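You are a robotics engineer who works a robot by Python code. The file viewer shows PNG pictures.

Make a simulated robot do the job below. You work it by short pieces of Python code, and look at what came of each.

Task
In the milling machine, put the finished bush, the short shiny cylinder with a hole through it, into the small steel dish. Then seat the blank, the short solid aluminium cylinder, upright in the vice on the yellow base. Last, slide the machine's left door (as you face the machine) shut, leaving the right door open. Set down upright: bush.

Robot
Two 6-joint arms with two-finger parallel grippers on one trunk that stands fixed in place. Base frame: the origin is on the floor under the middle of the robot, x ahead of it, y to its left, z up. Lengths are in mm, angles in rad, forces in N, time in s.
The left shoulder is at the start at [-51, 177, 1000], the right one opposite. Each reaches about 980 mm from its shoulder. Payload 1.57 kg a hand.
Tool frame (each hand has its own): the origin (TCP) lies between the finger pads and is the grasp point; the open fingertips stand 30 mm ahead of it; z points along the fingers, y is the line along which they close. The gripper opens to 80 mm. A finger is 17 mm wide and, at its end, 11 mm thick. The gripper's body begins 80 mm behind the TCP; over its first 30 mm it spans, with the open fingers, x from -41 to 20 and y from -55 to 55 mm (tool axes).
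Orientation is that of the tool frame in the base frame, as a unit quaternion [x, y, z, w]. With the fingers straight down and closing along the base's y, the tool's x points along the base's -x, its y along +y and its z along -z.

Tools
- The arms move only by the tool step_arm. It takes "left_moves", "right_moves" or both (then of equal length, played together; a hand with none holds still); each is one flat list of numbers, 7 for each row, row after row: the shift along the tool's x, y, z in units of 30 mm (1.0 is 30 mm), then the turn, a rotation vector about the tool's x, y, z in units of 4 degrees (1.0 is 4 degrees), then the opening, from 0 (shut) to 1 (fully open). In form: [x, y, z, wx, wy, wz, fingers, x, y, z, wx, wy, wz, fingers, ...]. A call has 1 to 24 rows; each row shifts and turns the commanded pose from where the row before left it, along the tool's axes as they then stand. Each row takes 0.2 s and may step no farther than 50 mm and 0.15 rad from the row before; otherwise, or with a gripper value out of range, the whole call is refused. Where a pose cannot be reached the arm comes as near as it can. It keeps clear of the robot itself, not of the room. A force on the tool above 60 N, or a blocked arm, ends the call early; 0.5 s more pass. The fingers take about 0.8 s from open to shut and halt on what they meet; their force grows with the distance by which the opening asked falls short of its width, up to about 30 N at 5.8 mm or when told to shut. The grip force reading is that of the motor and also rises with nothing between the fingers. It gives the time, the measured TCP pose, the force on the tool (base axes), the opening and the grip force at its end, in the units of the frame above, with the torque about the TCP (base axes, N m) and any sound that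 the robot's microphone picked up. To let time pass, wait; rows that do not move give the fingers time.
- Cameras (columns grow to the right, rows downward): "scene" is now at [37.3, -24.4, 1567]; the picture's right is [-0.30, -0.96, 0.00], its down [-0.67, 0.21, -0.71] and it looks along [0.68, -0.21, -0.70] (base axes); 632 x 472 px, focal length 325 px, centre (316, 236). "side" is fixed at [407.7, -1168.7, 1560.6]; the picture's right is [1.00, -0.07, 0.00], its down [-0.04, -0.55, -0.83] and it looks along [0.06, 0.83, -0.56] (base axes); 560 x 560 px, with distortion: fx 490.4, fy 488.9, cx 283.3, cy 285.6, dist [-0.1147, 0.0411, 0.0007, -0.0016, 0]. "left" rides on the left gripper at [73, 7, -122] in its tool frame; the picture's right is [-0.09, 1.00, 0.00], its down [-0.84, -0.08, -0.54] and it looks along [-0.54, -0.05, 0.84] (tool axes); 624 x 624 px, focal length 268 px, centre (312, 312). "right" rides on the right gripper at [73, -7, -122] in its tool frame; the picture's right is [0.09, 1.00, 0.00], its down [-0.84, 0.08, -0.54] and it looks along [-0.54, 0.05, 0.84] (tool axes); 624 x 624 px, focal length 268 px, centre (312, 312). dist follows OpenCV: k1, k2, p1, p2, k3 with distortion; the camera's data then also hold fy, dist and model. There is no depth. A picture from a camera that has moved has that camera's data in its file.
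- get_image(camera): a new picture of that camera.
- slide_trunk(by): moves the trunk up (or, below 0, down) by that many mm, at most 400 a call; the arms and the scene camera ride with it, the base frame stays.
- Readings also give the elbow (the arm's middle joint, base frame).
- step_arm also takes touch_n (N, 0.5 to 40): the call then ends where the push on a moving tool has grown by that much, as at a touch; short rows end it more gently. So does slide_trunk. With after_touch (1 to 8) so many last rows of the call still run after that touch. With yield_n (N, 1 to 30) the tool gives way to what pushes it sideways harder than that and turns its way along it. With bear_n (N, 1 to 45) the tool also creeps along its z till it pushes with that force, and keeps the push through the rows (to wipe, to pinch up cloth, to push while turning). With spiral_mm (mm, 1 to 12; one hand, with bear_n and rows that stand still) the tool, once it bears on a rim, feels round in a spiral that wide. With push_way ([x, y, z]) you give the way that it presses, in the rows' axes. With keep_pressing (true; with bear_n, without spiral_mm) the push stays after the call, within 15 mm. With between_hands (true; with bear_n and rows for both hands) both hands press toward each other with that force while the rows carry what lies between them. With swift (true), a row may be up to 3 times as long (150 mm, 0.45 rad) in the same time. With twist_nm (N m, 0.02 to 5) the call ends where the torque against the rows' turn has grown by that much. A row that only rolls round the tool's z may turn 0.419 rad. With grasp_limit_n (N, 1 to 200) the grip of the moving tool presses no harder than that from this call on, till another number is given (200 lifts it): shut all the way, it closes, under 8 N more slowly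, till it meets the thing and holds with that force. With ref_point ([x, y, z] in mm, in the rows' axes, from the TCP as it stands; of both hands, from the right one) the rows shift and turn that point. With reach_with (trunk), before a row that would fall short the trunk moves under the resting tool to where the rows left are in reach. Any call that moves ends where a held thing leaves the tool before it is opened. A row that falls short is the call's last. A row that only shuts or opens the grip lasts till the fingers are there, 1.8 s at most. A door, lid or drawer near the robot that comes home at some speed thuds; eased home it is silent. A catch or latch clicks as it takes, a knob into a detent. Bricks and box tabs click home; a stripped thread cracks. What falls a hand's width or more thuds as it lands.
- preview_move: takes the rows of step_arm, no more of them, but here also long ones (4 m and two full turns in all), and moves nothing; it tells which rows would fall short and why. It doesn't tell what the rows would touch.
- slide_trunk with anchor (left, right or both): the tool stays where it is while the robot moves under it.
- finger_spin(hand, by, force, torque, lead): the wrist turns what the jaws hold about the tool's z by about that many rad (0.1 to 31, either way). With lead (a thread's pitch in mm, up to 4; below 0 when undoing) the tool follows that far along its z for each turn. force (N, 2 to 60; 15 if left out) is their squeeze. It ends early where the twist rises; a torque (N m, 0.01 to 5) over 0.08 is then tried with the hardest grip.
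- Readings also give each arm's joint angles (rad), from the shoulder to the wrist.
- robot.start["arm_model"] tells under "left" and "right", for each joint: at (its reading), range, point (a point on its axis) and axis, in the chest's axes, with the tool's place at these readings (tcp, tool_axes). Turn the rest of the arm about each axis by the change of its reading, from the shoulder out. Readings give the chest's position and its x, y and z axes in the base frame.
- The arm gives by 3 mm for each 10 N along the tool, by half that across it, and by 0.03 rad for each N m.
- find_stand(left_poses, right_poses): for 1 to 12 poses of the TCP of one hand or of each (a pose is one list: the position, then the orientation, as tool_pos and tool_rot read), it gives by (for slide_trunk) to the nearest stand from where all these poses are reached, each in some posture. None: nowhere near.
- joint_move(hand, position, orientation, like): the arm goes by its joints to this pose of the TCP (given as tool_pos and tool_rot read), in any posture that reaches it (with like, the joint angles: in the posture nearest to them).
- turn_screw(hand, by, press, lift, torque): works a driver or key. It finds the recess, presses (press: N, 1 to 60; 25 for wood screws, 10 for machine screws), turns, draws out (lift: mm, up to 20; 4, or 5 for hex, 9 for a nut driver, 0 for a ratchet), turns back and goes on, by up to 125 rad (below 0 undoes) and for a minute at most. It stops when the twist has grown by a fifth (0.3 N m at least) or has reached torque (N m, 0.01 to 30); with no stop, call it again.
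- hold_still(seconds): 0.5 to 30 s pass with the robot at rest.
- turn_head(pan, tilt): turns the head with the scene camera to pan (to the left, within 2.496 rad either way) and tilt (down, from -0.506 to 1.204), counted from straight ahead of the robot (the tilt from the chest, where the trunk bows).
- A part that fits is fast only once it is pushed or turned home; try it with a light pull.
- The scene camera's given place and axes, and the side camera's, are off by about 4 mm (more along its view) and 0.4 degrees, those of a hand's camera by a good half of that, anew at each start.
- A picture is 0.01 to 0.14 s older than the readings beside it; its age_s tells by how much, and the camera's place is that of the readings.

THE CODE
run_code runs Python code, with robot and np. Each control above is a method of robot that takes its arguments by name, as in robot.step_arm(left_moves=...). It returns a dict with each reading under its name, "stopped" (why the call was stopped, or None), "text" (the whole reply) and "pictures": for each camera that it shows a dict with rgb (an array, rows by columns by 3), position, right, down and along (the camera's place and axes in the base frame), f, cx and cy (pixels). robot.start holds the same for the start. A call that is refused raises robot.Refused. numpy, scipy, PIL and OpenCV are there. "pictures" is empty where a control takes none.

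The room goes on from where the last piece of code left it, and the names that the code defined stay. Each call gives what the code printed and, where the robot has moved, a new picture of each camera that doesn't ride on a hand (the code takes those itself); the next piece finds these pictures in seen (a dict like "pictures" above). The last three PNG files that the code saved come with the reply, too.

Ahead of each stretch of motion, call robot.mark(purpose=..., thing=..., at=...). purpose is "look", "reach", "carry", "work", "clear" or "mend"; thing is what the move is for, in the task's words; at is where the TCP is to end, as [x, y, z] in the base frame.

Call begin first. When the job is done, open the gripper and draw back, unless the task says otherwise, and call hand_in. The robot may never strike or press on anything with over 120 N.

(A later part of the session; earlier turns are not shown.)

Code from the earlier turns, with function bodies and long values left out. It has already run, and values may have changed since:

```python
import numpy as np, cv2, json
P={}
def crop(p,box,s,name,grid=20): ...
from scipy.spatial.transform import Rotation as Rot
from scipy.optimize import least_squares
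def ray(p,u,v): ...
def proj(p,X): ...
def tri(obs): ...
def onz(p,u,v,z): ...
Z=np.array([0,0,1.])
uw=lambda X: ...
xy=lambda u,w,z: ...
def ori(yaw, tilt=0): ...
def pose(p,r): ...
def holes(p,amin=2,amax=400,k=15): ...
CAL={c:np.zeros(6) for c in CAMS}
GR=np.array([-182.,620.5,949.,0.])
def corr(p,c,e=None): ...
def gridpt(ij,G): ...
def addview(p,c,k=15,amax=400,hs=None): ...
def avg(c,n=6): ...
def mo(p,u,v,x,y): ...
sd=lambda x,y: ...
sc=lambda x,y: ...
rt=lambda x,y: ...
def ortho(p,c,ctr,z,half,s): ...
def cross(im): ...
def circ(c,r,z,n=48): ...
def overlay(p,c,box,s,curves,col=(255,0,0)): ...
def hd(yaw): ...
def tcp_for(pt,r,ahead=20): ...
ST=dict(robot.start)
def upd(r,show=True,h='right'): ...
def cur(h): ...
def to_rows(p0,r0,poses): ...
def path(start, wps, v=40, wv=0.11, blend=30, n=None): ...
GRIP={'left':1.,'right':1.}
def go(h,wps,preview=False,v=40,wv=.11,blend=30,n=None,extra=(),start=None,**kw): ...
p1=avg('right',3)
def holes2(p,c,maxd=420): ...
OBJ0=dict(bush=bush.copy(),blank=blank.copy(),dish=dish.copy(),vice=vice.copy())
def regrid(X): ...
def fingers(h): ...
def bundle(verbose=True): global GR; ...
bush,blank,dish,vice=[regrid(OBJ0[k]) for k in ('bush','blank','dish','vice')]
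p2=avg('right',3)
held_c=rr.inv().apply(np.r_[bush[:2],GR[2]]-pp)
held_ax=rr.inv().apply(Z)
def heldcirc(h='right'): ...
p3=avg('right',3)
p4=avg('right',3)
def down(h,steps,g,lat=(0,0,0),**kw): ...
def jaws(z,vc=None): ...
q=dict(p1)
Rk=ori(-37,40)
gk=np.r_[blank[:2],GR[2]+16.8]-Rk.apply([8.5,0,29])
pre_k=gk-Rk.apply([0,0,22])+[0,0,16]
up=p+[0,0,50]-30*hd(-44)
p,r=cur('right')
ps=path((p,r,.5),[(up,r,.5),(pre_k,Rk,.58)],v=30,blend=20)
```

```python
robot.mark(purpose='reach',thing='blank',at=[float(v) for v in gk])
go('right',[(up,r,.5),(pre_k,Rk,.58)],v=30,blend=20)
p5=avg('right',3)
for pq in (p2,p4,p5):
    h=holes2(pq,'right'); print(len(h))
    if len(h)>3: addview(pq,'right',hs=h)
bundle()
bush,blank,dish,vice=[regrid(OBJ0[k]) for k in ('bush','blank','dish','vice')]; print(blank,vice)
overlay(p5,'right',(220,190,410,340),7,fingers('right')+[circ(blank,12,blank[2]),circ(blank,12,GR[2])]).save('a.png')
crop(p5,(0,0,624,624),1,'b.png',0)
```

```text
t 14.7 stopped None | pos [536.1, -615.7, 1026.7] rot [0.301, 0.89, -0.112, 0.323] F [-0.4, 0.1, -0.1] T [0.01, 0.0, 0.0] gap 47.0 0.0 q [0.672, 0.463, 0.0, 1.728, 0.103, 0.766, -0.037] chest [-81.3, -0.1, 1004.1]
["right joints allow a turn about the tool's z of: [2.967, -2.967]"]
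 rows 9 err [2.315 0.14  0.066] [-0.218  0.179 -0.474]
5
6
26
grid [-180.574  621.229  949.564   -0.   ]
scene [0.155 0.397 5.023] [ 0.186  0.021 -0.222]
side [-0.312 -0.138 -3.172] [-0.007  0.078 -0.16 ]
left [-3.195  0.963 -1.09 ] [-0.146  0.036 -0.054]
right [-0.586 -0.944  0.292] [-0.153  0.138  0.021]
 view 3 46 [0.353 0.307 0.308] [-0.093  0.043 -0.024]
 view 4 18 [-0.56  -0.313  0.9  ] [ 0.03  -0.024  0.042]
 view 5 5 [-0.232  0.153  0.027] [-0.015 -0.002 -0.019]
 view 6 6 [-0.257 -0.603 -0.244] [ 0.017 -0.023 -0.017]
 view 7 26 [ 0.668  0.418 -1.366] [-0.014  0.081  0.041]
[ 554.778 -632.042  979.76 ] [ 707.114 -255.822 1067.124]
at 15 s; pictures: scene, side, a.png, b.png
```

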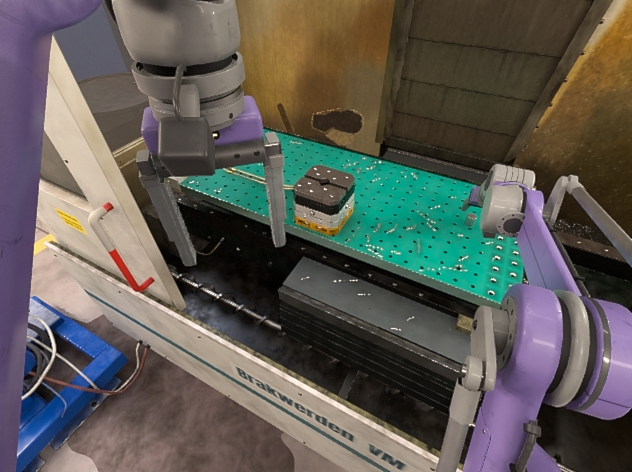

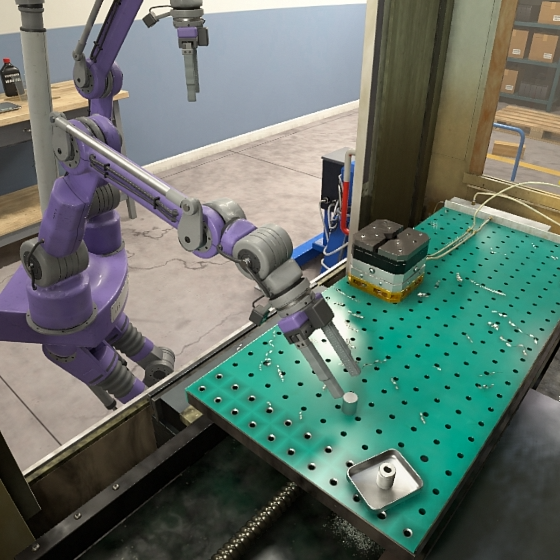

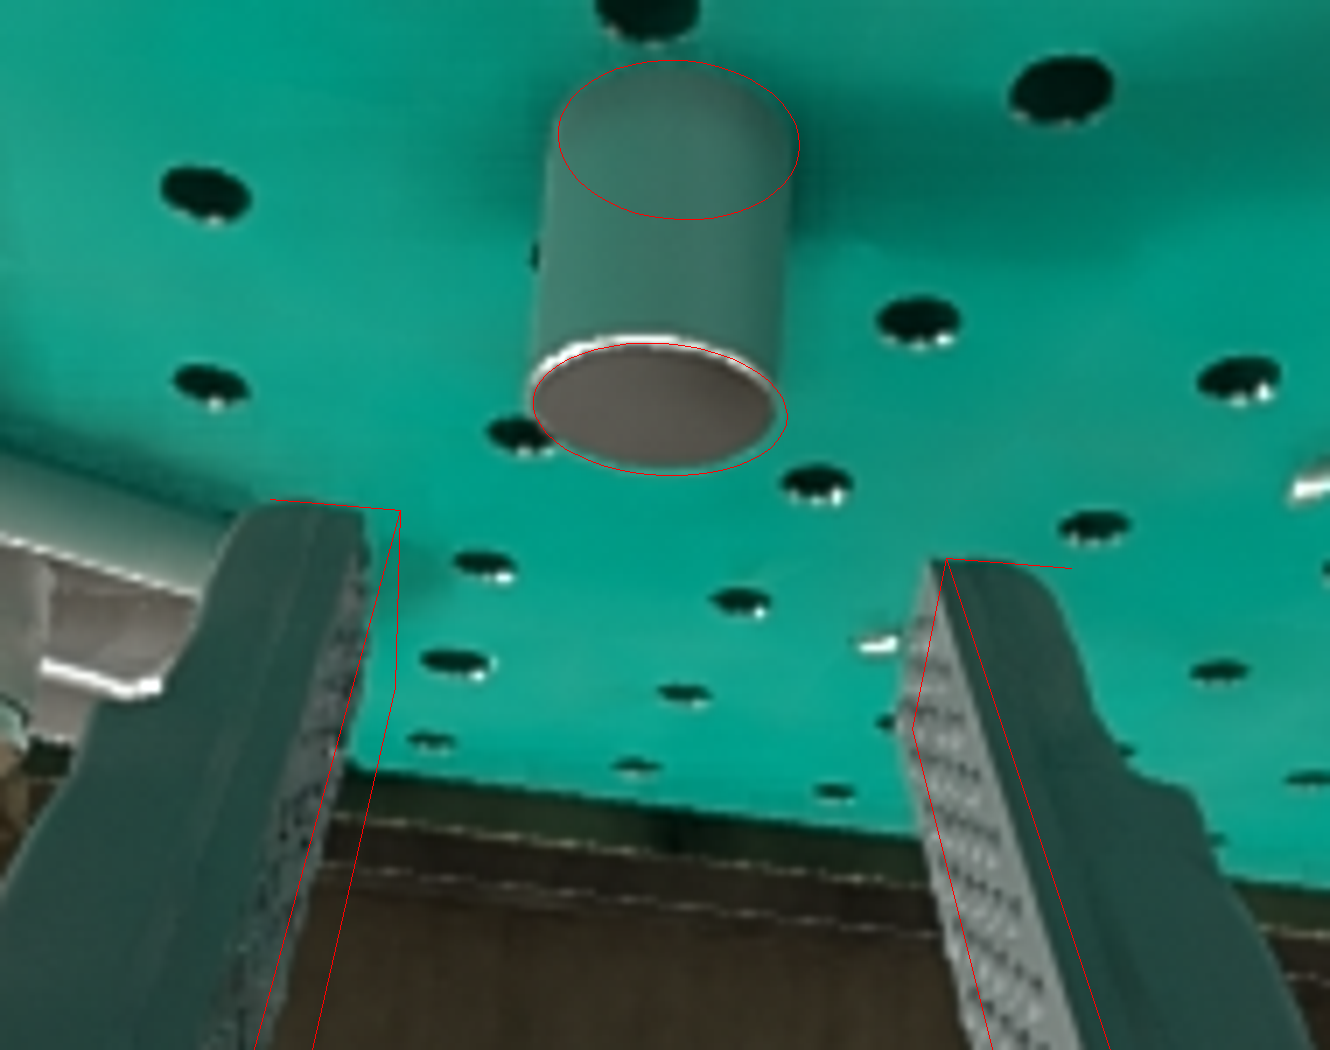

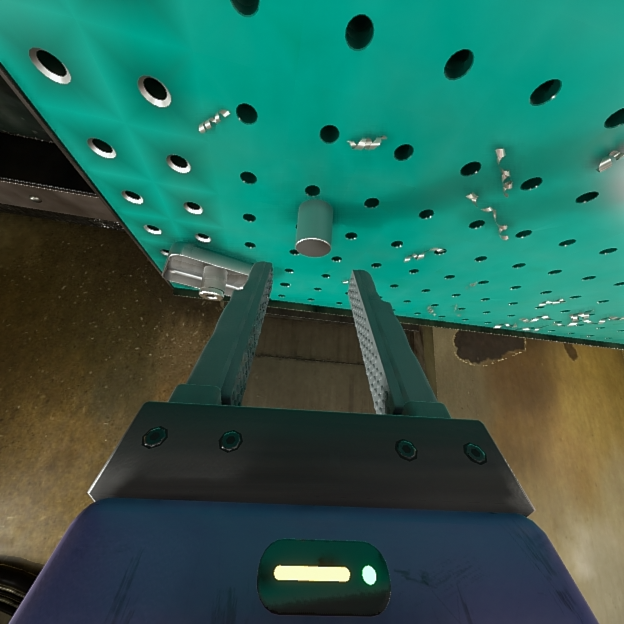

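```python
r=robot.get_image(camera='right'); print([k for k in r]); print(r['text'])
def camM(p): 
    M=np.stack([p['right'],p['down'],p['along']],1); return Rot.from_matrix(M)
R0=Rot.from_quat(robot.start['right_tool_rot']); T0=np.array(robot.start['right_tool_pos'])
cam_t=R0.inv().apply(P['right']['position']-T0); cam_r=R0.inv()*camM(P['right'])
def tcp_from(p):
    r=camM(p)*cam_r.inv(); return p['position']-r.apply(cam_t),r
for pq in (p1,p2,p3,p4,p5):
    a,b=tcp_from(pq); print(a,b.as_quat())
r=robot.preview_move(right_moves=[0,0,0,0,0,0,.58]); print([k for k in r])
```

```text
['stopped', 'text', 'taken', 'pictures']
taken
[ 496.866 -387.587 1030.326] [ 0.194  0.876 -0.095  0.43 ]
[ 526.993 -403.295  980.454] [ 0.197  0.878 -0.096  0.425]
[ 527.185 -403.297  980.503] [ 0.197  0.878 -0.096  0.425]
[ 574.456 -762.793 1003.027] [ 0.336  0.834 -0.164  0.404]
[ 537.342 -616.577 1026.357] [ 0.3    0.89  -0.112  0.323]
['stopped', 'text', 'every row is in reach', 'pictures']
at 15 s; pictures: scene, side
```

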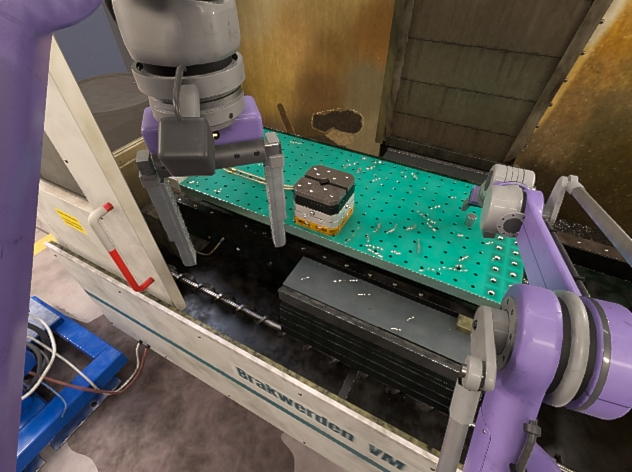

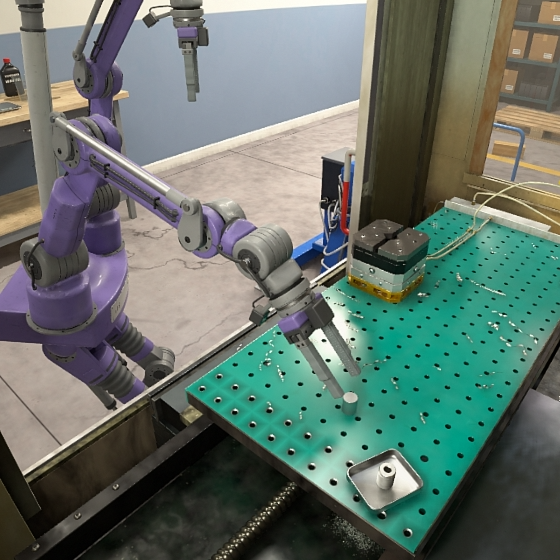

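```python
cam_t=np.array([73.,-7,-122])
cam_r=Rot.from_matrix(np.array([[0.0915,0.9958,0],[-0.837,0.0769,-0.5418],[-0.5395,0.0496,0.8405]]).T)
FOBS=[]
a,b=tcp_from(p1); FOBS.append((p1,a+b.apply([[-8.5,-25.7,30],[-8.5,25.7,30],[8.5,-25.7,30],[8.5,25.7,30]]),np.array([[352,318],[918,378],[342,152],[940,207]])/7+[220,240]))
a,b=tcp_from(p5); FOBS.append((p5,a+b.apply([[-8.5,-24.2,30],[-8.5,24.2,30],[8.5,-24.2,30],[8.5,24.2,30]]),np.array([[370,675],[897,728],[361,508],[926,560]])/7+[220,190]))
bundle()
bush,blank,dish,vice=[regrid(OBJ0[k]) for k in ('bush','blank','dish','vice')]; print(blank,vice)
def sync(p):
    a,b=tcp_from(p); ST['right_tool_pos']=a; ST['right_tool_rot']=b.as_quat()
sync(p5)
gk=np.r_[blank[:2],GR[2]+16.8]-Rk.apply([8.5,0,29])
go('right',[(gk,Rk,.58)],v=14)
p6=avg('right',3); sync(p6); print(cur('right')[0]-gk)
overlay(p6,'right',(220,190,410,340),7,fingers('right')+[circ(blank,12,blank[2]),circ(blank,12,GR[2])]).save('a.png')
overlay(avg('side',3),'side',(310,360,390,430),12,fingers('right')+[circ(blank,12,blank[2]),circ(blank,12,GR[2])]).save('b.png')
```

```text
grid [-179.891  620.891  950.272   -0.001]
scene [-0.337  0.11   4.457] [ 0.192 -0.    -0.239]
side [ 0.104 -1.135 -2.894] [-0.006  0.06  -0.172]
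left [-2.648  1.152 -1.673] [-0.159  0.054 -0.076]
right [ 0.154 -0.195 -0.06 ] [-0.164  0.159  0.009]
 view 3 46 [0.322 0.209 0.209] [-0.076  0.032 -0.029]
 view 4 18 [-0.592 -0.331  1.032] [ 0.032 -0.024  0.049]
 view 5 5 [-0.257  0.135  0.137] [-0.016 -0.    -0.015]
 view 6 6 [-0.259 -0.626 -0.259] [ 0.02  -0.024 -0.017]
 view 7 26 [ 0.654  0.329 -1.45 ] [-0.003  0.08   0.043]
[ 555.047 -631.229  980.468] [ 707.242 -254.952 1067.832]
t 15.8 stopped None | pos [543.6, -622.1, 996.3] rot [0.298, 0.891, -0.107, 0.324] F [-0.2, -0.6, -1.0] T [0.01, 0.01, 0.01] gap 47.0 0.0 q [0.67, 0.522, 0.0, 1.792, 0.119, 0.77, -0.047] chest [-81.2, -0.2, 1004.1]
["right joints allow a turn about the tool's z of: [2.967, -2.967]"]
 rows 4 err [-1.76   1.83   1.549] [ 0.16  -0.02   0.065]
[-0.522  3.092  0.922]
at 16 s; pictures: scene, side, a.png, b.png
```

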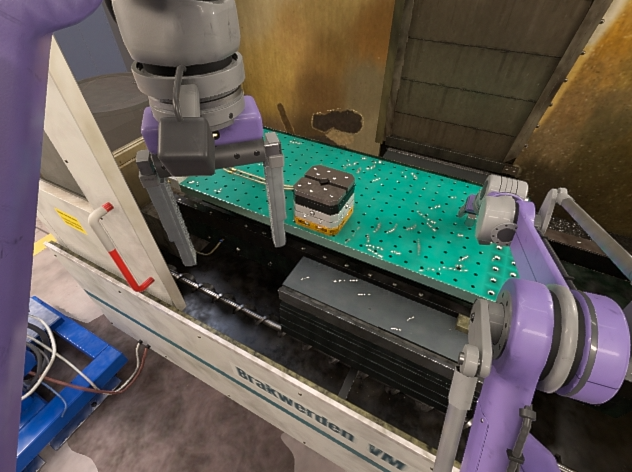

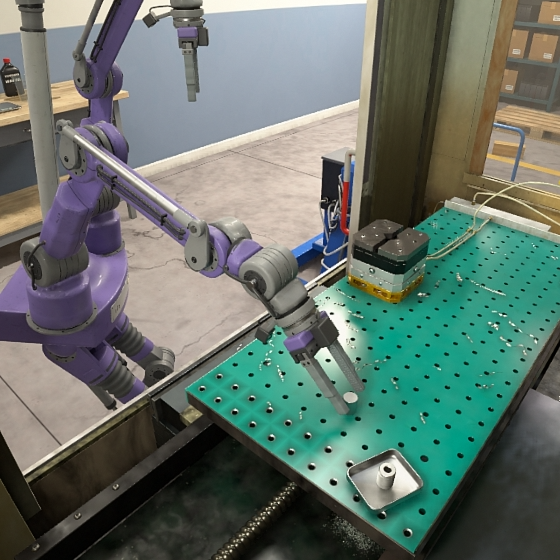

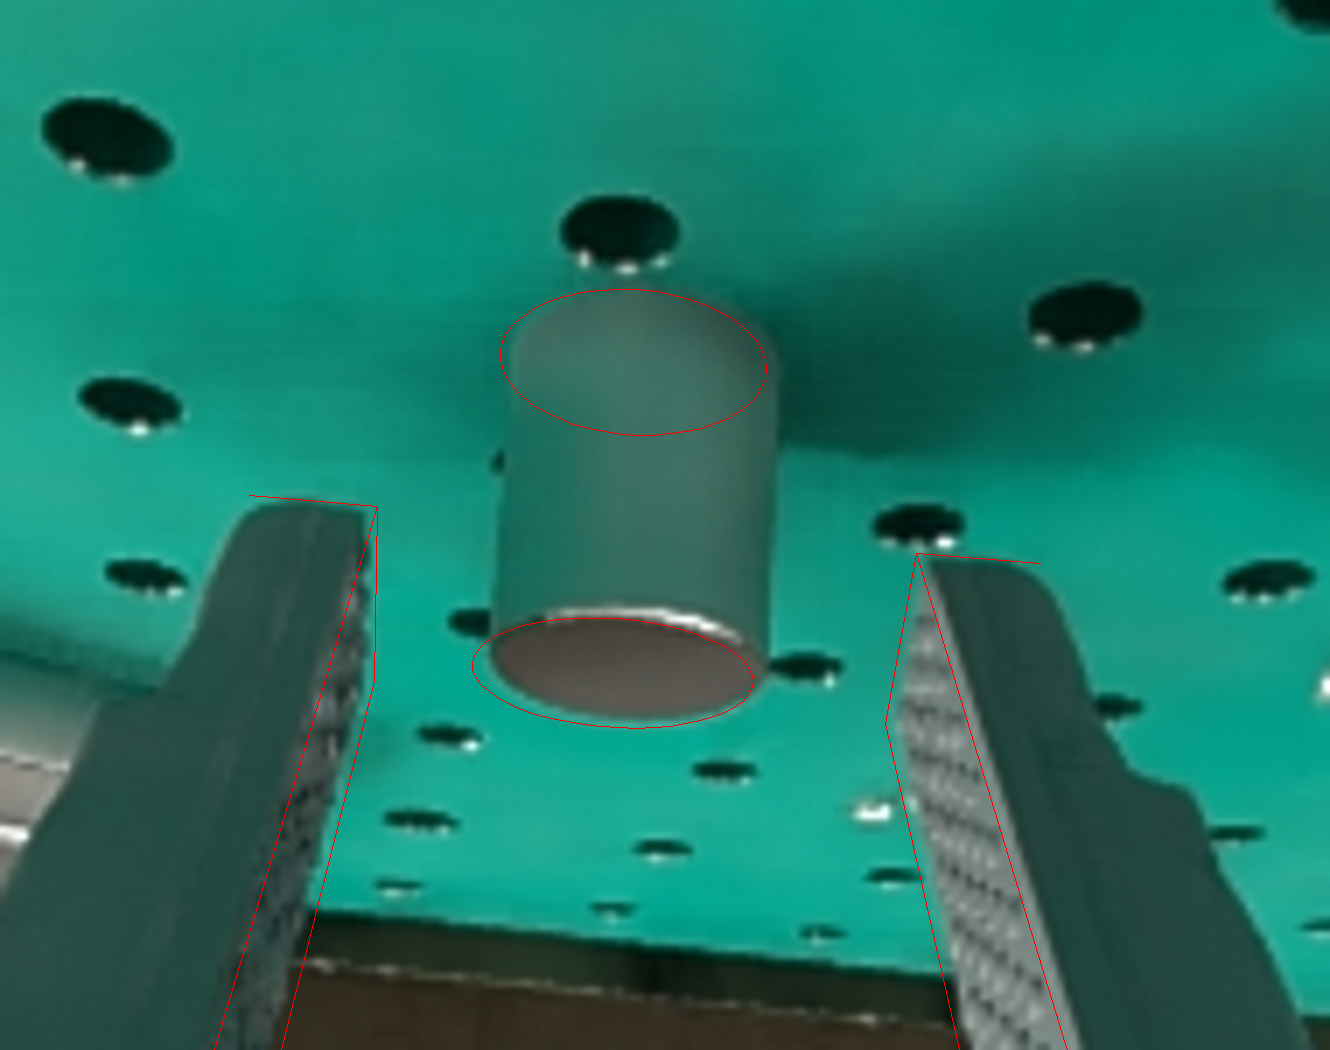

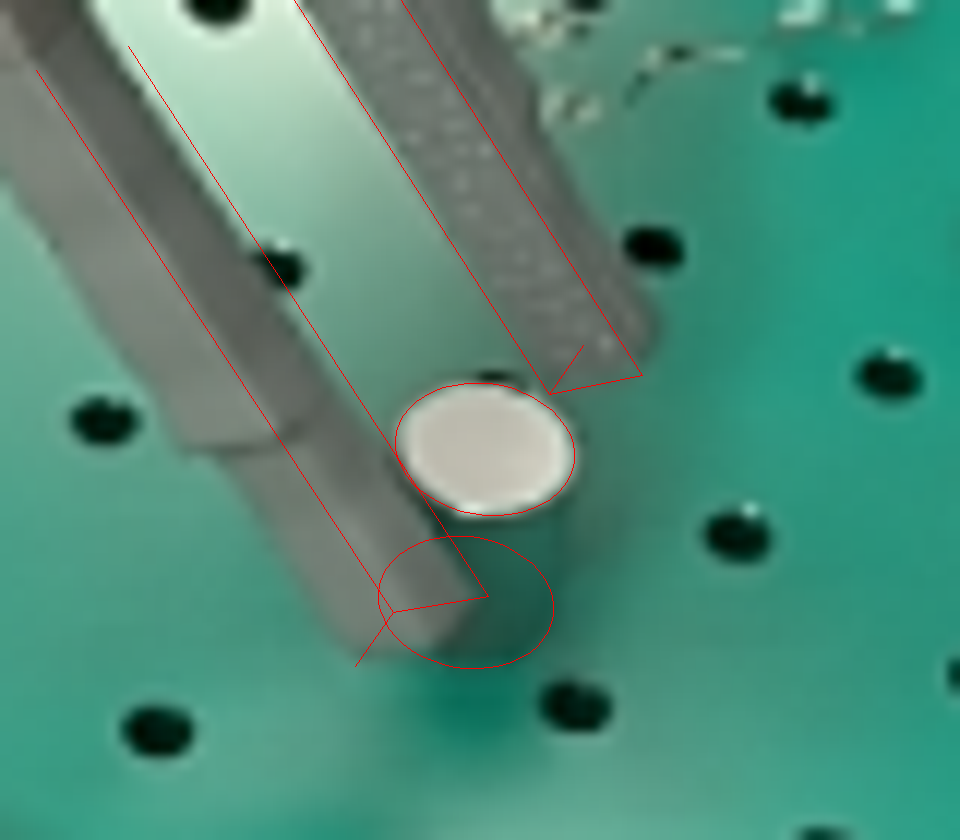

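```python
def locate(p,extra=None,maxd=420):
    h=holes2(p,'right',maxd); q=corr(p,'right'); X=[];uv=[]
    for u,v,a in h:
        f=(uw(onz(q,u,v,GR[2]))[:2]-GR[:2])/40
        if a>55: X.append(gridpt(np.round(f),GR)[0]); uv.append((u,v))
    if extra is not None: X+=list(extra[0]); uv+=list(extra[1])
    X=np.array(X);uv=np.array(uv)
    s=least_squares(lambda e:np.r_[((proj(corr(p,'right',CAL['right']+e),X)-uv)/.5).ravel(),e/[1.2,1.2,1.2,.003,.003,.003]],np.zeros(6),x_scale=[1,1,1,.002,.002,.002],loss='soft_l1')
    print('n',len(X),'e',s.x[:3],np.degrees(s.x[3:]),'rms',np.sqrt(np.mean(s.fun[:-6]**2))*.5)
    return corr(p,'right',s.x)
p6c=locate(p6); sync(p6c); pp,rr=cur('right')
d=gk-pp; print(d,'along',d@hd(-37),'side',d@hd(53),'corner height',(pp+rr.apply([8.5,0,30]))[2]-GR[2], 'y axis',rr.apply([0,1,0]))
overlay(p6c,'right',(220,190,410,340),5,fingers('right')+[circ(blank,12,blank[2]),circ(blank,12,GR[2])]).save('a.png')
```

```text
n 15 e [-0.701  0.474  0.585] [ 0.075 -0.102  0.109] rms 0.16923844868498072
[ 0.491 -1.958 -1.076] along 1.5708304412213887 side -1.2679974880240286 corner height 17.0750338234634 y axis [0.6   0.8   0.003]
at 16 s; pictures: a.png
```

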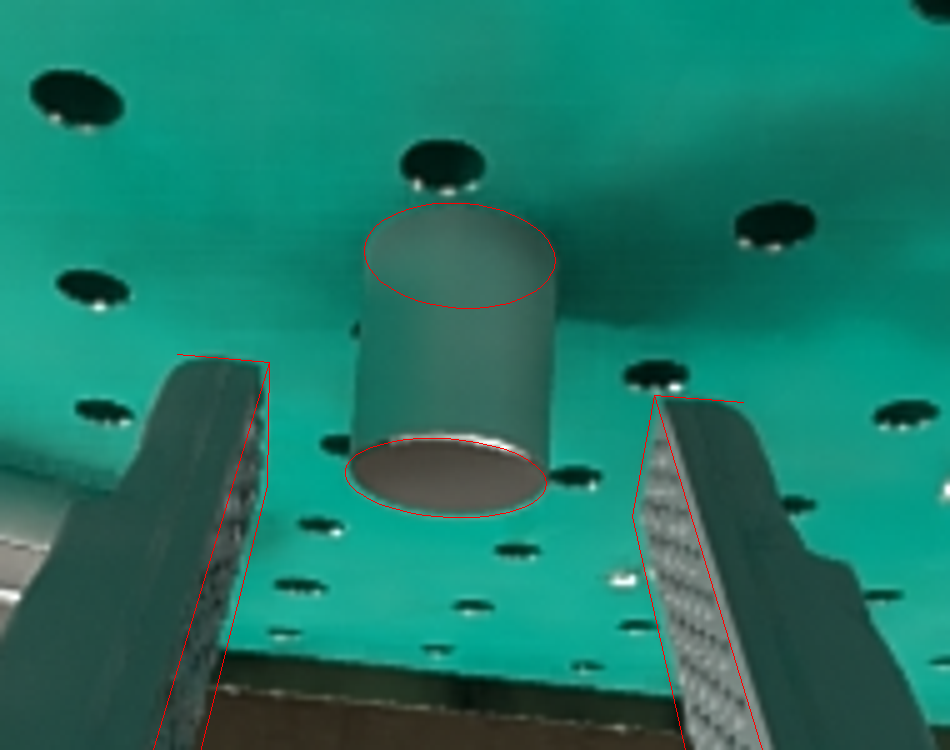

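```python
dd=rr.inv().apply(d+.4*hd(-37)+[0,0,-.2])/30
upd(robot.step_arm(right_moves=[*map(float,dd),0,0,0,.5, 0,0,0,0,0,0,0],grasp_limit_n=26)); GRIP['right']=0
p7=avg('right',4); p7c=locate(p7); sync(p7c); pp,rr=cur('right')
held_c=rr.inv().apply(np.r_[blank[:2],GR[2]]-pp); held_ax=rr.inv().apply(Z); print(held_c,held_ax,'corner height',(pp+rr.apply([8.5,0,30]))[2]-GR[2],gk-pp)
overlay(p7c,'right',(250,215,380,315),10,fingers('right')+heldcirc()).save('a.png')
overlay(avg('side',3),'side',(310,360,390,430),10,heldcirc()).save('b.png')
```

```text
t 17.0 stopped None | pos [544.4, -623.3, 992.9] rot [0.298, 0.892, -0.105, 0.323] F [0.2, -0.2, -0.5] T [-0.02, -0.01, 0.01] gap 22.9 22.8 q [0.672, 0.531, 0.0, 1.792, 0.12, 0.77, -0.051] chest [-81.3, -0.2, 1004.1]
["right joints allow a turn about the tool's z of: [2.967, -2.967]"]
n 15 e [-0.193  0.345  1.471] [ 0.085 -0.053  0.006] rms 0.17706199856680038
[19.446 -0.118 40.94 ] [-0.64   0.003 -0.768] corner height 15.413037167217794 [-0.65   0.545  0.581]
at 17 s; pictures: scene, side, a.png, b.png
```

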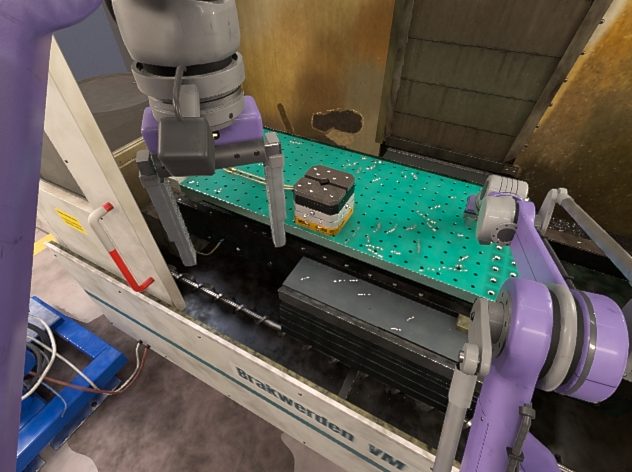

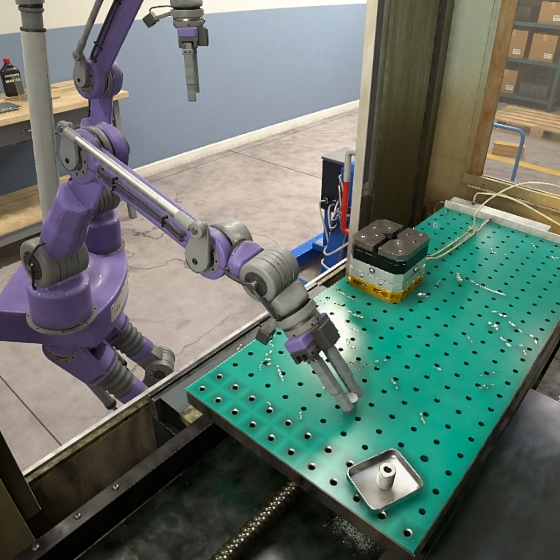

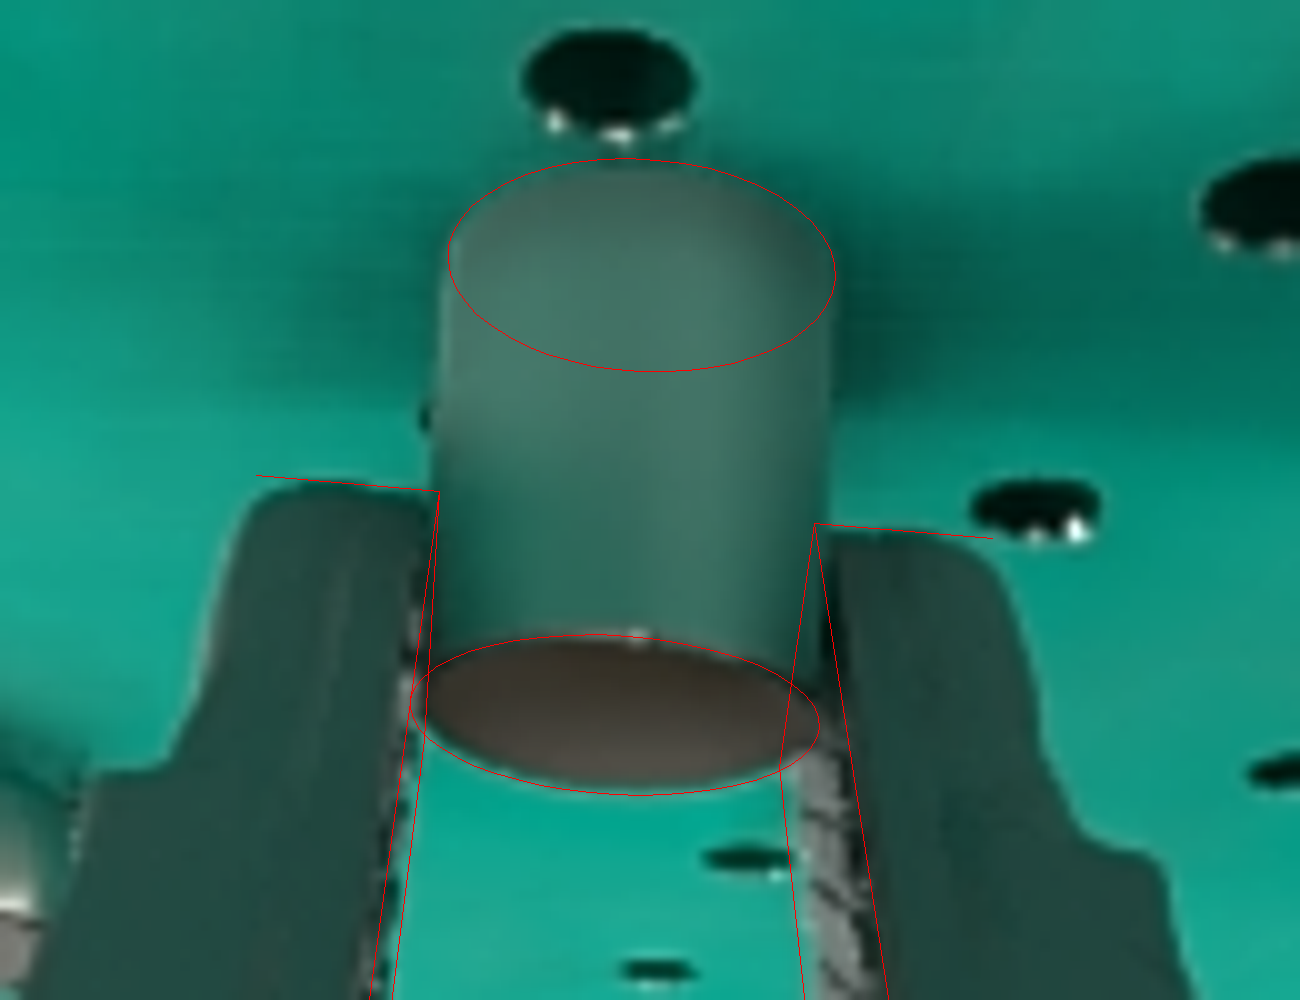

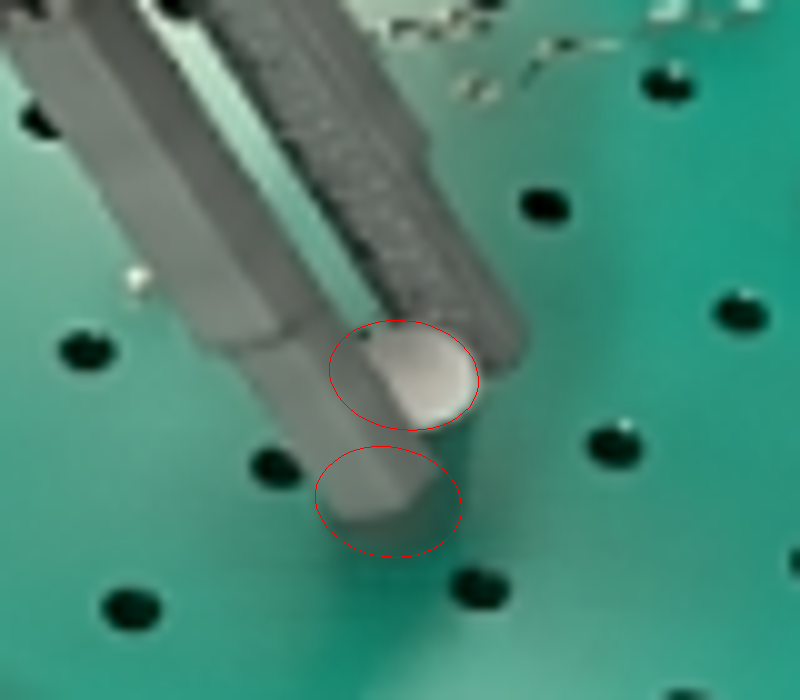

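```python
Rv=Rot.from_euler('z',30,degrees=True)*rr
gv=vice-Rv.apply(held_c)   # TCP with the blank's base level with the jaws' top
dirv=(gv-pp)*[1,1,0]; dirv/=np.linalg.norm(dirv)
wps=[(pp+[0,0,50],rr,0),(gv-130*dirv+[0,0,42],Rot.from_euler('z',21,degrees=True)*rr,0),(gv-10*dirv+[0,0,36],Rv,0),(gv+[0,0,12],Rv,0)]
go('right',wps,preview=True)
robot.mark(purpose='carry',thing='blank',at=[float(v) for v in gv-[0,0,13]])
go('right',wps)
rd8=cur('right')
p8=avg('right',4); p8c=locate(p8,maxd=480); sync(p8c); pp,rr=cur('right')
print('base-vice',pp+rr.apply(held_c)-vice,'axis',rr.apply(held_ax),'by reading',rd8[0]+rd8[1].apply(held_c)-vice)
overlay(p8c,'right',(130,80,500,340),4,heldcirc()+jaws(vice[2])).save('a.png')
overlay(avg('side',4),'side',(345,190,435,272),11,heldcirc()+jaws(vice[2])).save('b.png')
q=dict(p8); q['rgb']=(255*(p8['rgb']/255.)**.7).astype(np.uint8)
crop(q,(250,190,380,315),9,'c.png',10)
```

```text
17 every row is in reach
t 20.8 stopped None | pos [694.3, -252.4, 1122.5] rot [0.058, 0.938, -0.022, 0.342] F [-0.3, 1.1, 0.5] T [0.01, 0.02, 0.02] gap 22.9 22.1 q [0.105, 0.459, 0.0, 1.372, -0.002, 0.737, 0.024] chest [-81.2, -0.2, 1004.1]
["right joints allow a turn about the tool's z of: [2.967, -2.967]"]
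 rows 17 err [-1.738  1.221 -1.229] [-0.296 -0.214 -0.246]
n 16 e [-0.397  0.063  0.354] [ 0.018 -0.092 -0.023] rms 0.10878408811634677
base-vice [-0.174 -0.069 11.491] axis [-0.003  0.002  1.   ] by reading [-1.581  0.946 10.82 ]
at 21 s; pictures: scene, side, a.png, b.png, c.png
```

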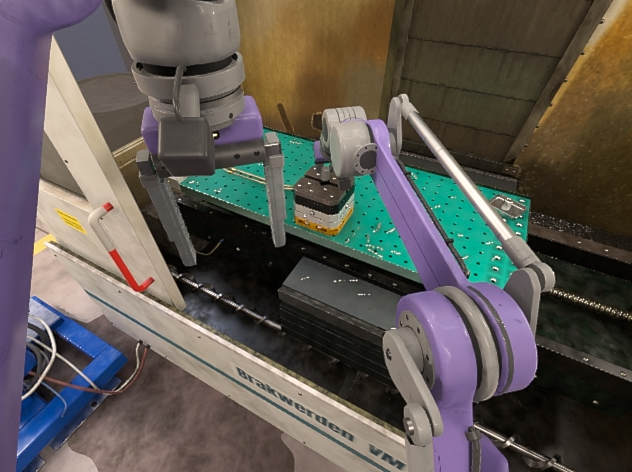

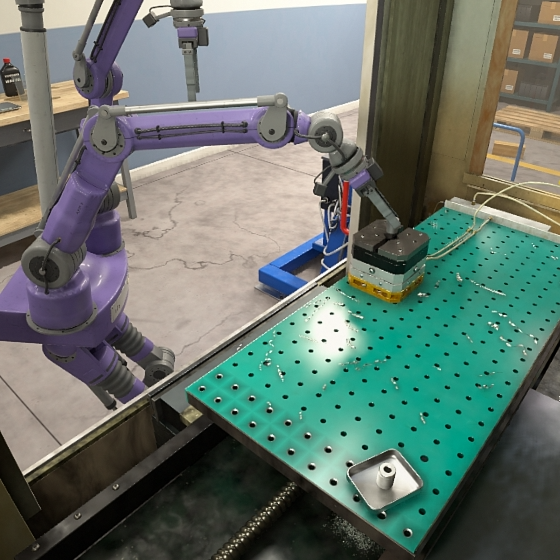

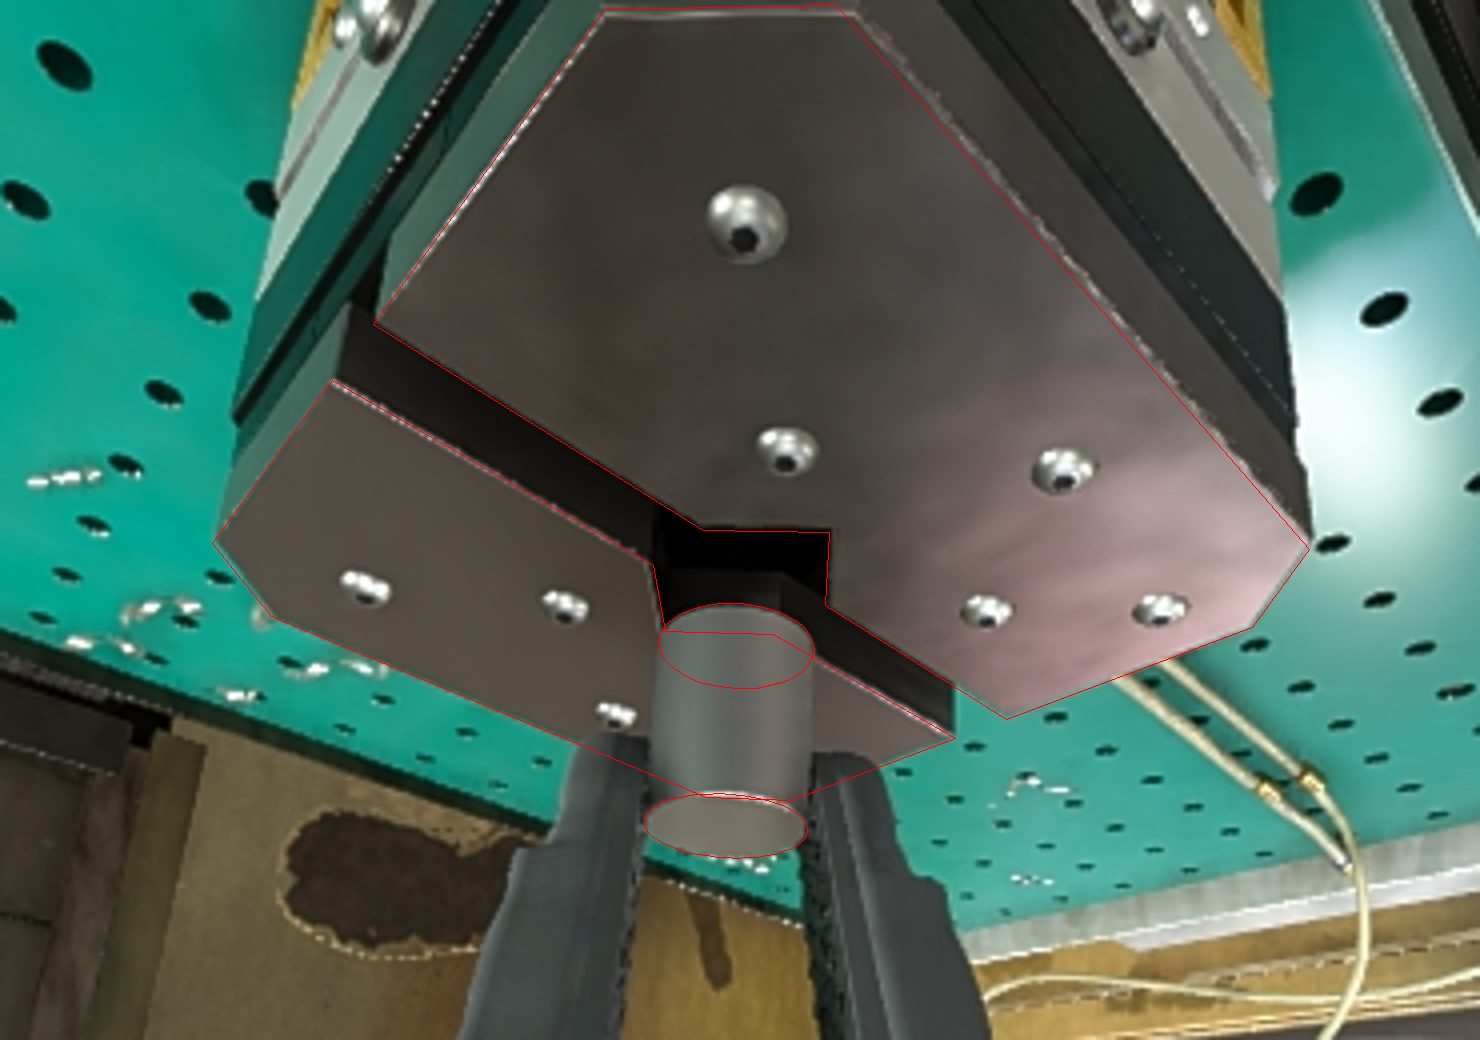

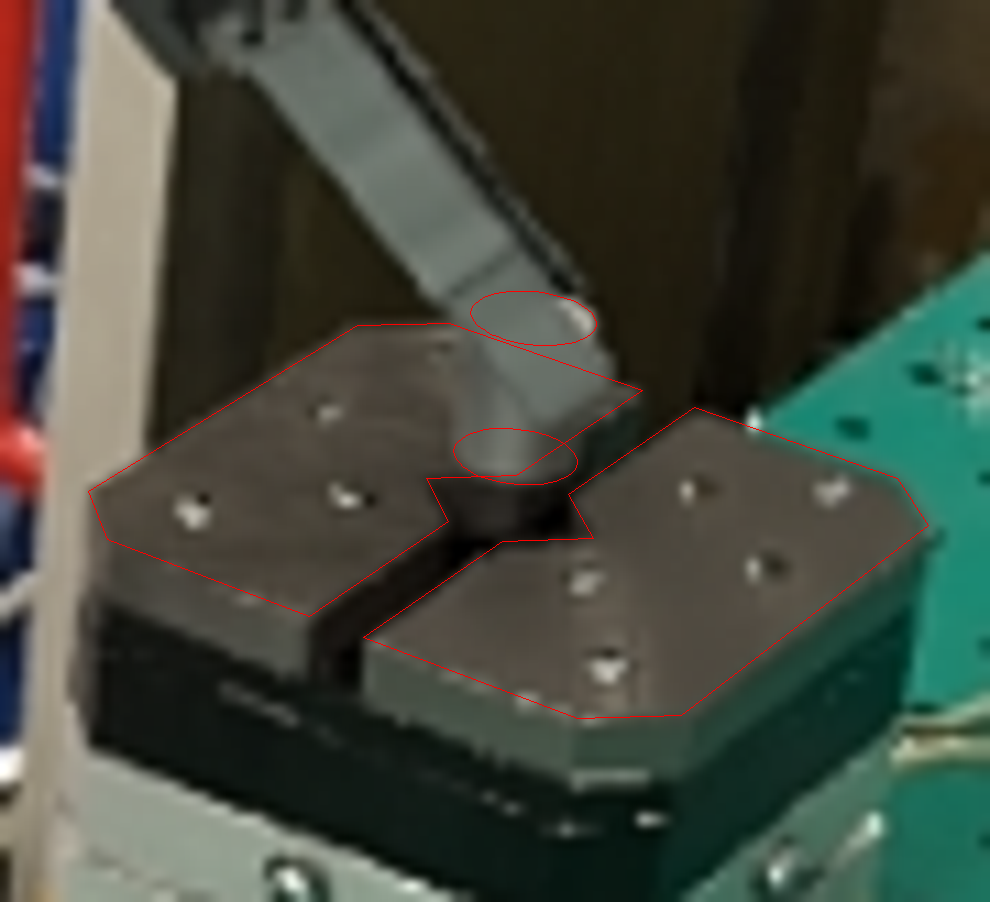

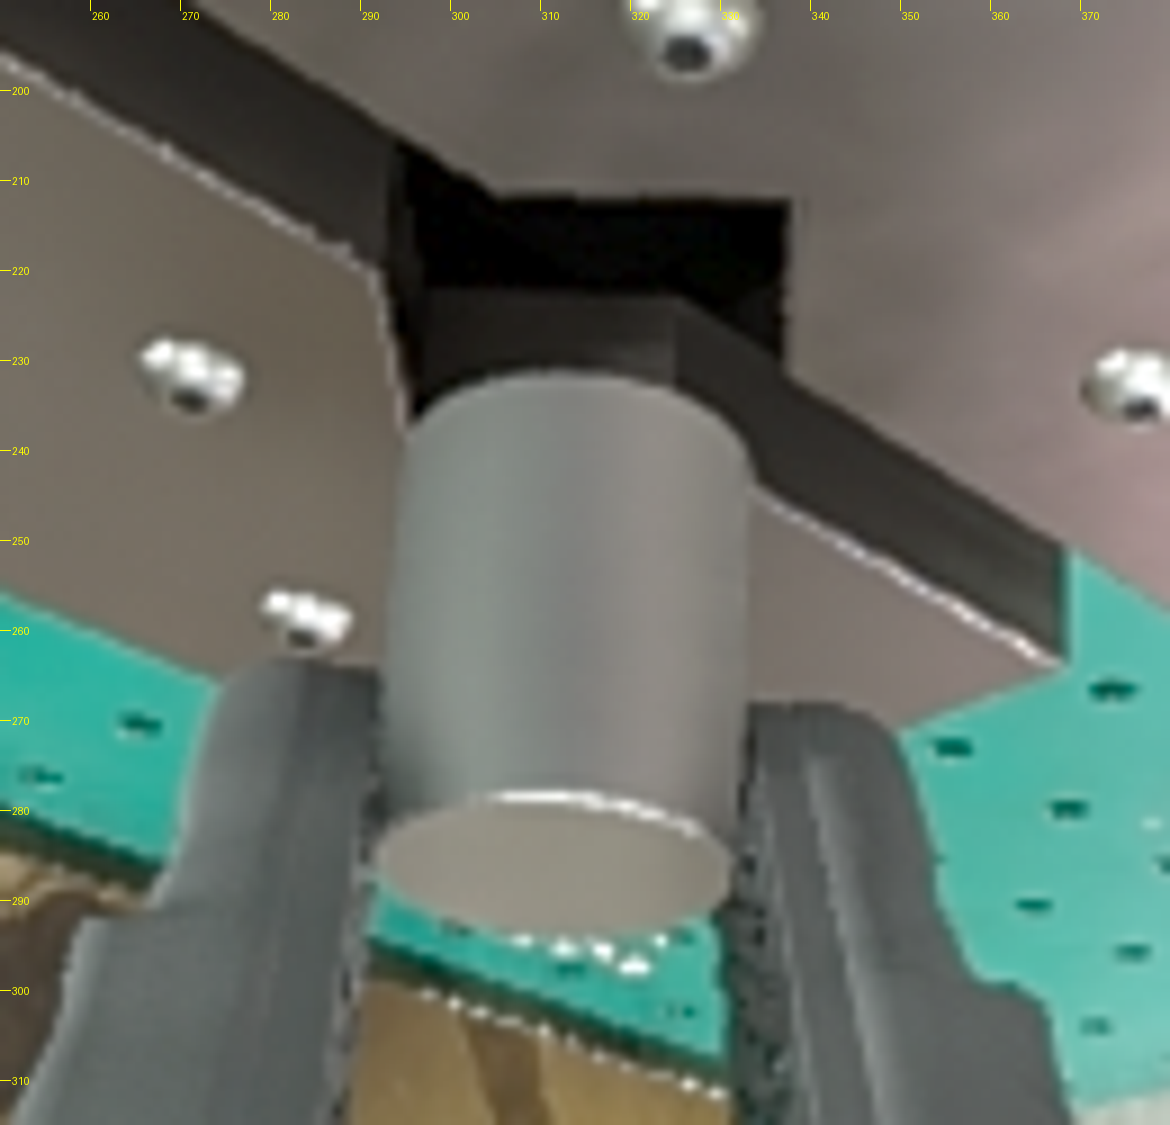

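```python
down('right',[4,4,2.5,2,2.5,3,3,2,1.5,1,1,1,1],0,touch_n=4)
rd=cur('right')
p9=avg('right',4); p9c=locate(p9,maxd=480); sync(p9c); pp,rr=cur('right')
print('base-vice',pp+rr.apply(held_c)-vice,'axis',rr.apply(held_ax),'by reading',rd[0]+rd[1].apply(held_c)-vice)
overlay(p9c,'right',(200,170,430,340),6,heldcirc()+jaws(vice[2])).save('a.png')
crop(avg('side',4),(345,190,435,272),10,'b.png')
```

```text
t 23.6 stopped None | pos [694.5, -252.3, 1095.7] rot [0.058, 0.938, -0.022, 0.342] F [0.2, -0.4, 1.3] T [-0.05, 0.0, 0.02] gap 22.9 23.4 q [0.105, 0.456, 0.0, 1.461, -0.002, 0.737, 0.026] chest [-81.3, -0.2, 1004.1]
["right joints allow a turn about the tool's z of: [2.967, -2.967]"]
n 15 e [-0.001  0.116  0.186] [ 0.061 -0.068  0.015] rms 0.1101721912612548
base-vice [ -0.348  -0.068 -16.464] axis [-0.005  0.003  1.   ] by reading [ -1.381   1.046 -15.98 ]
at 24 s; pictures: scene, side, a.png, b.png
```

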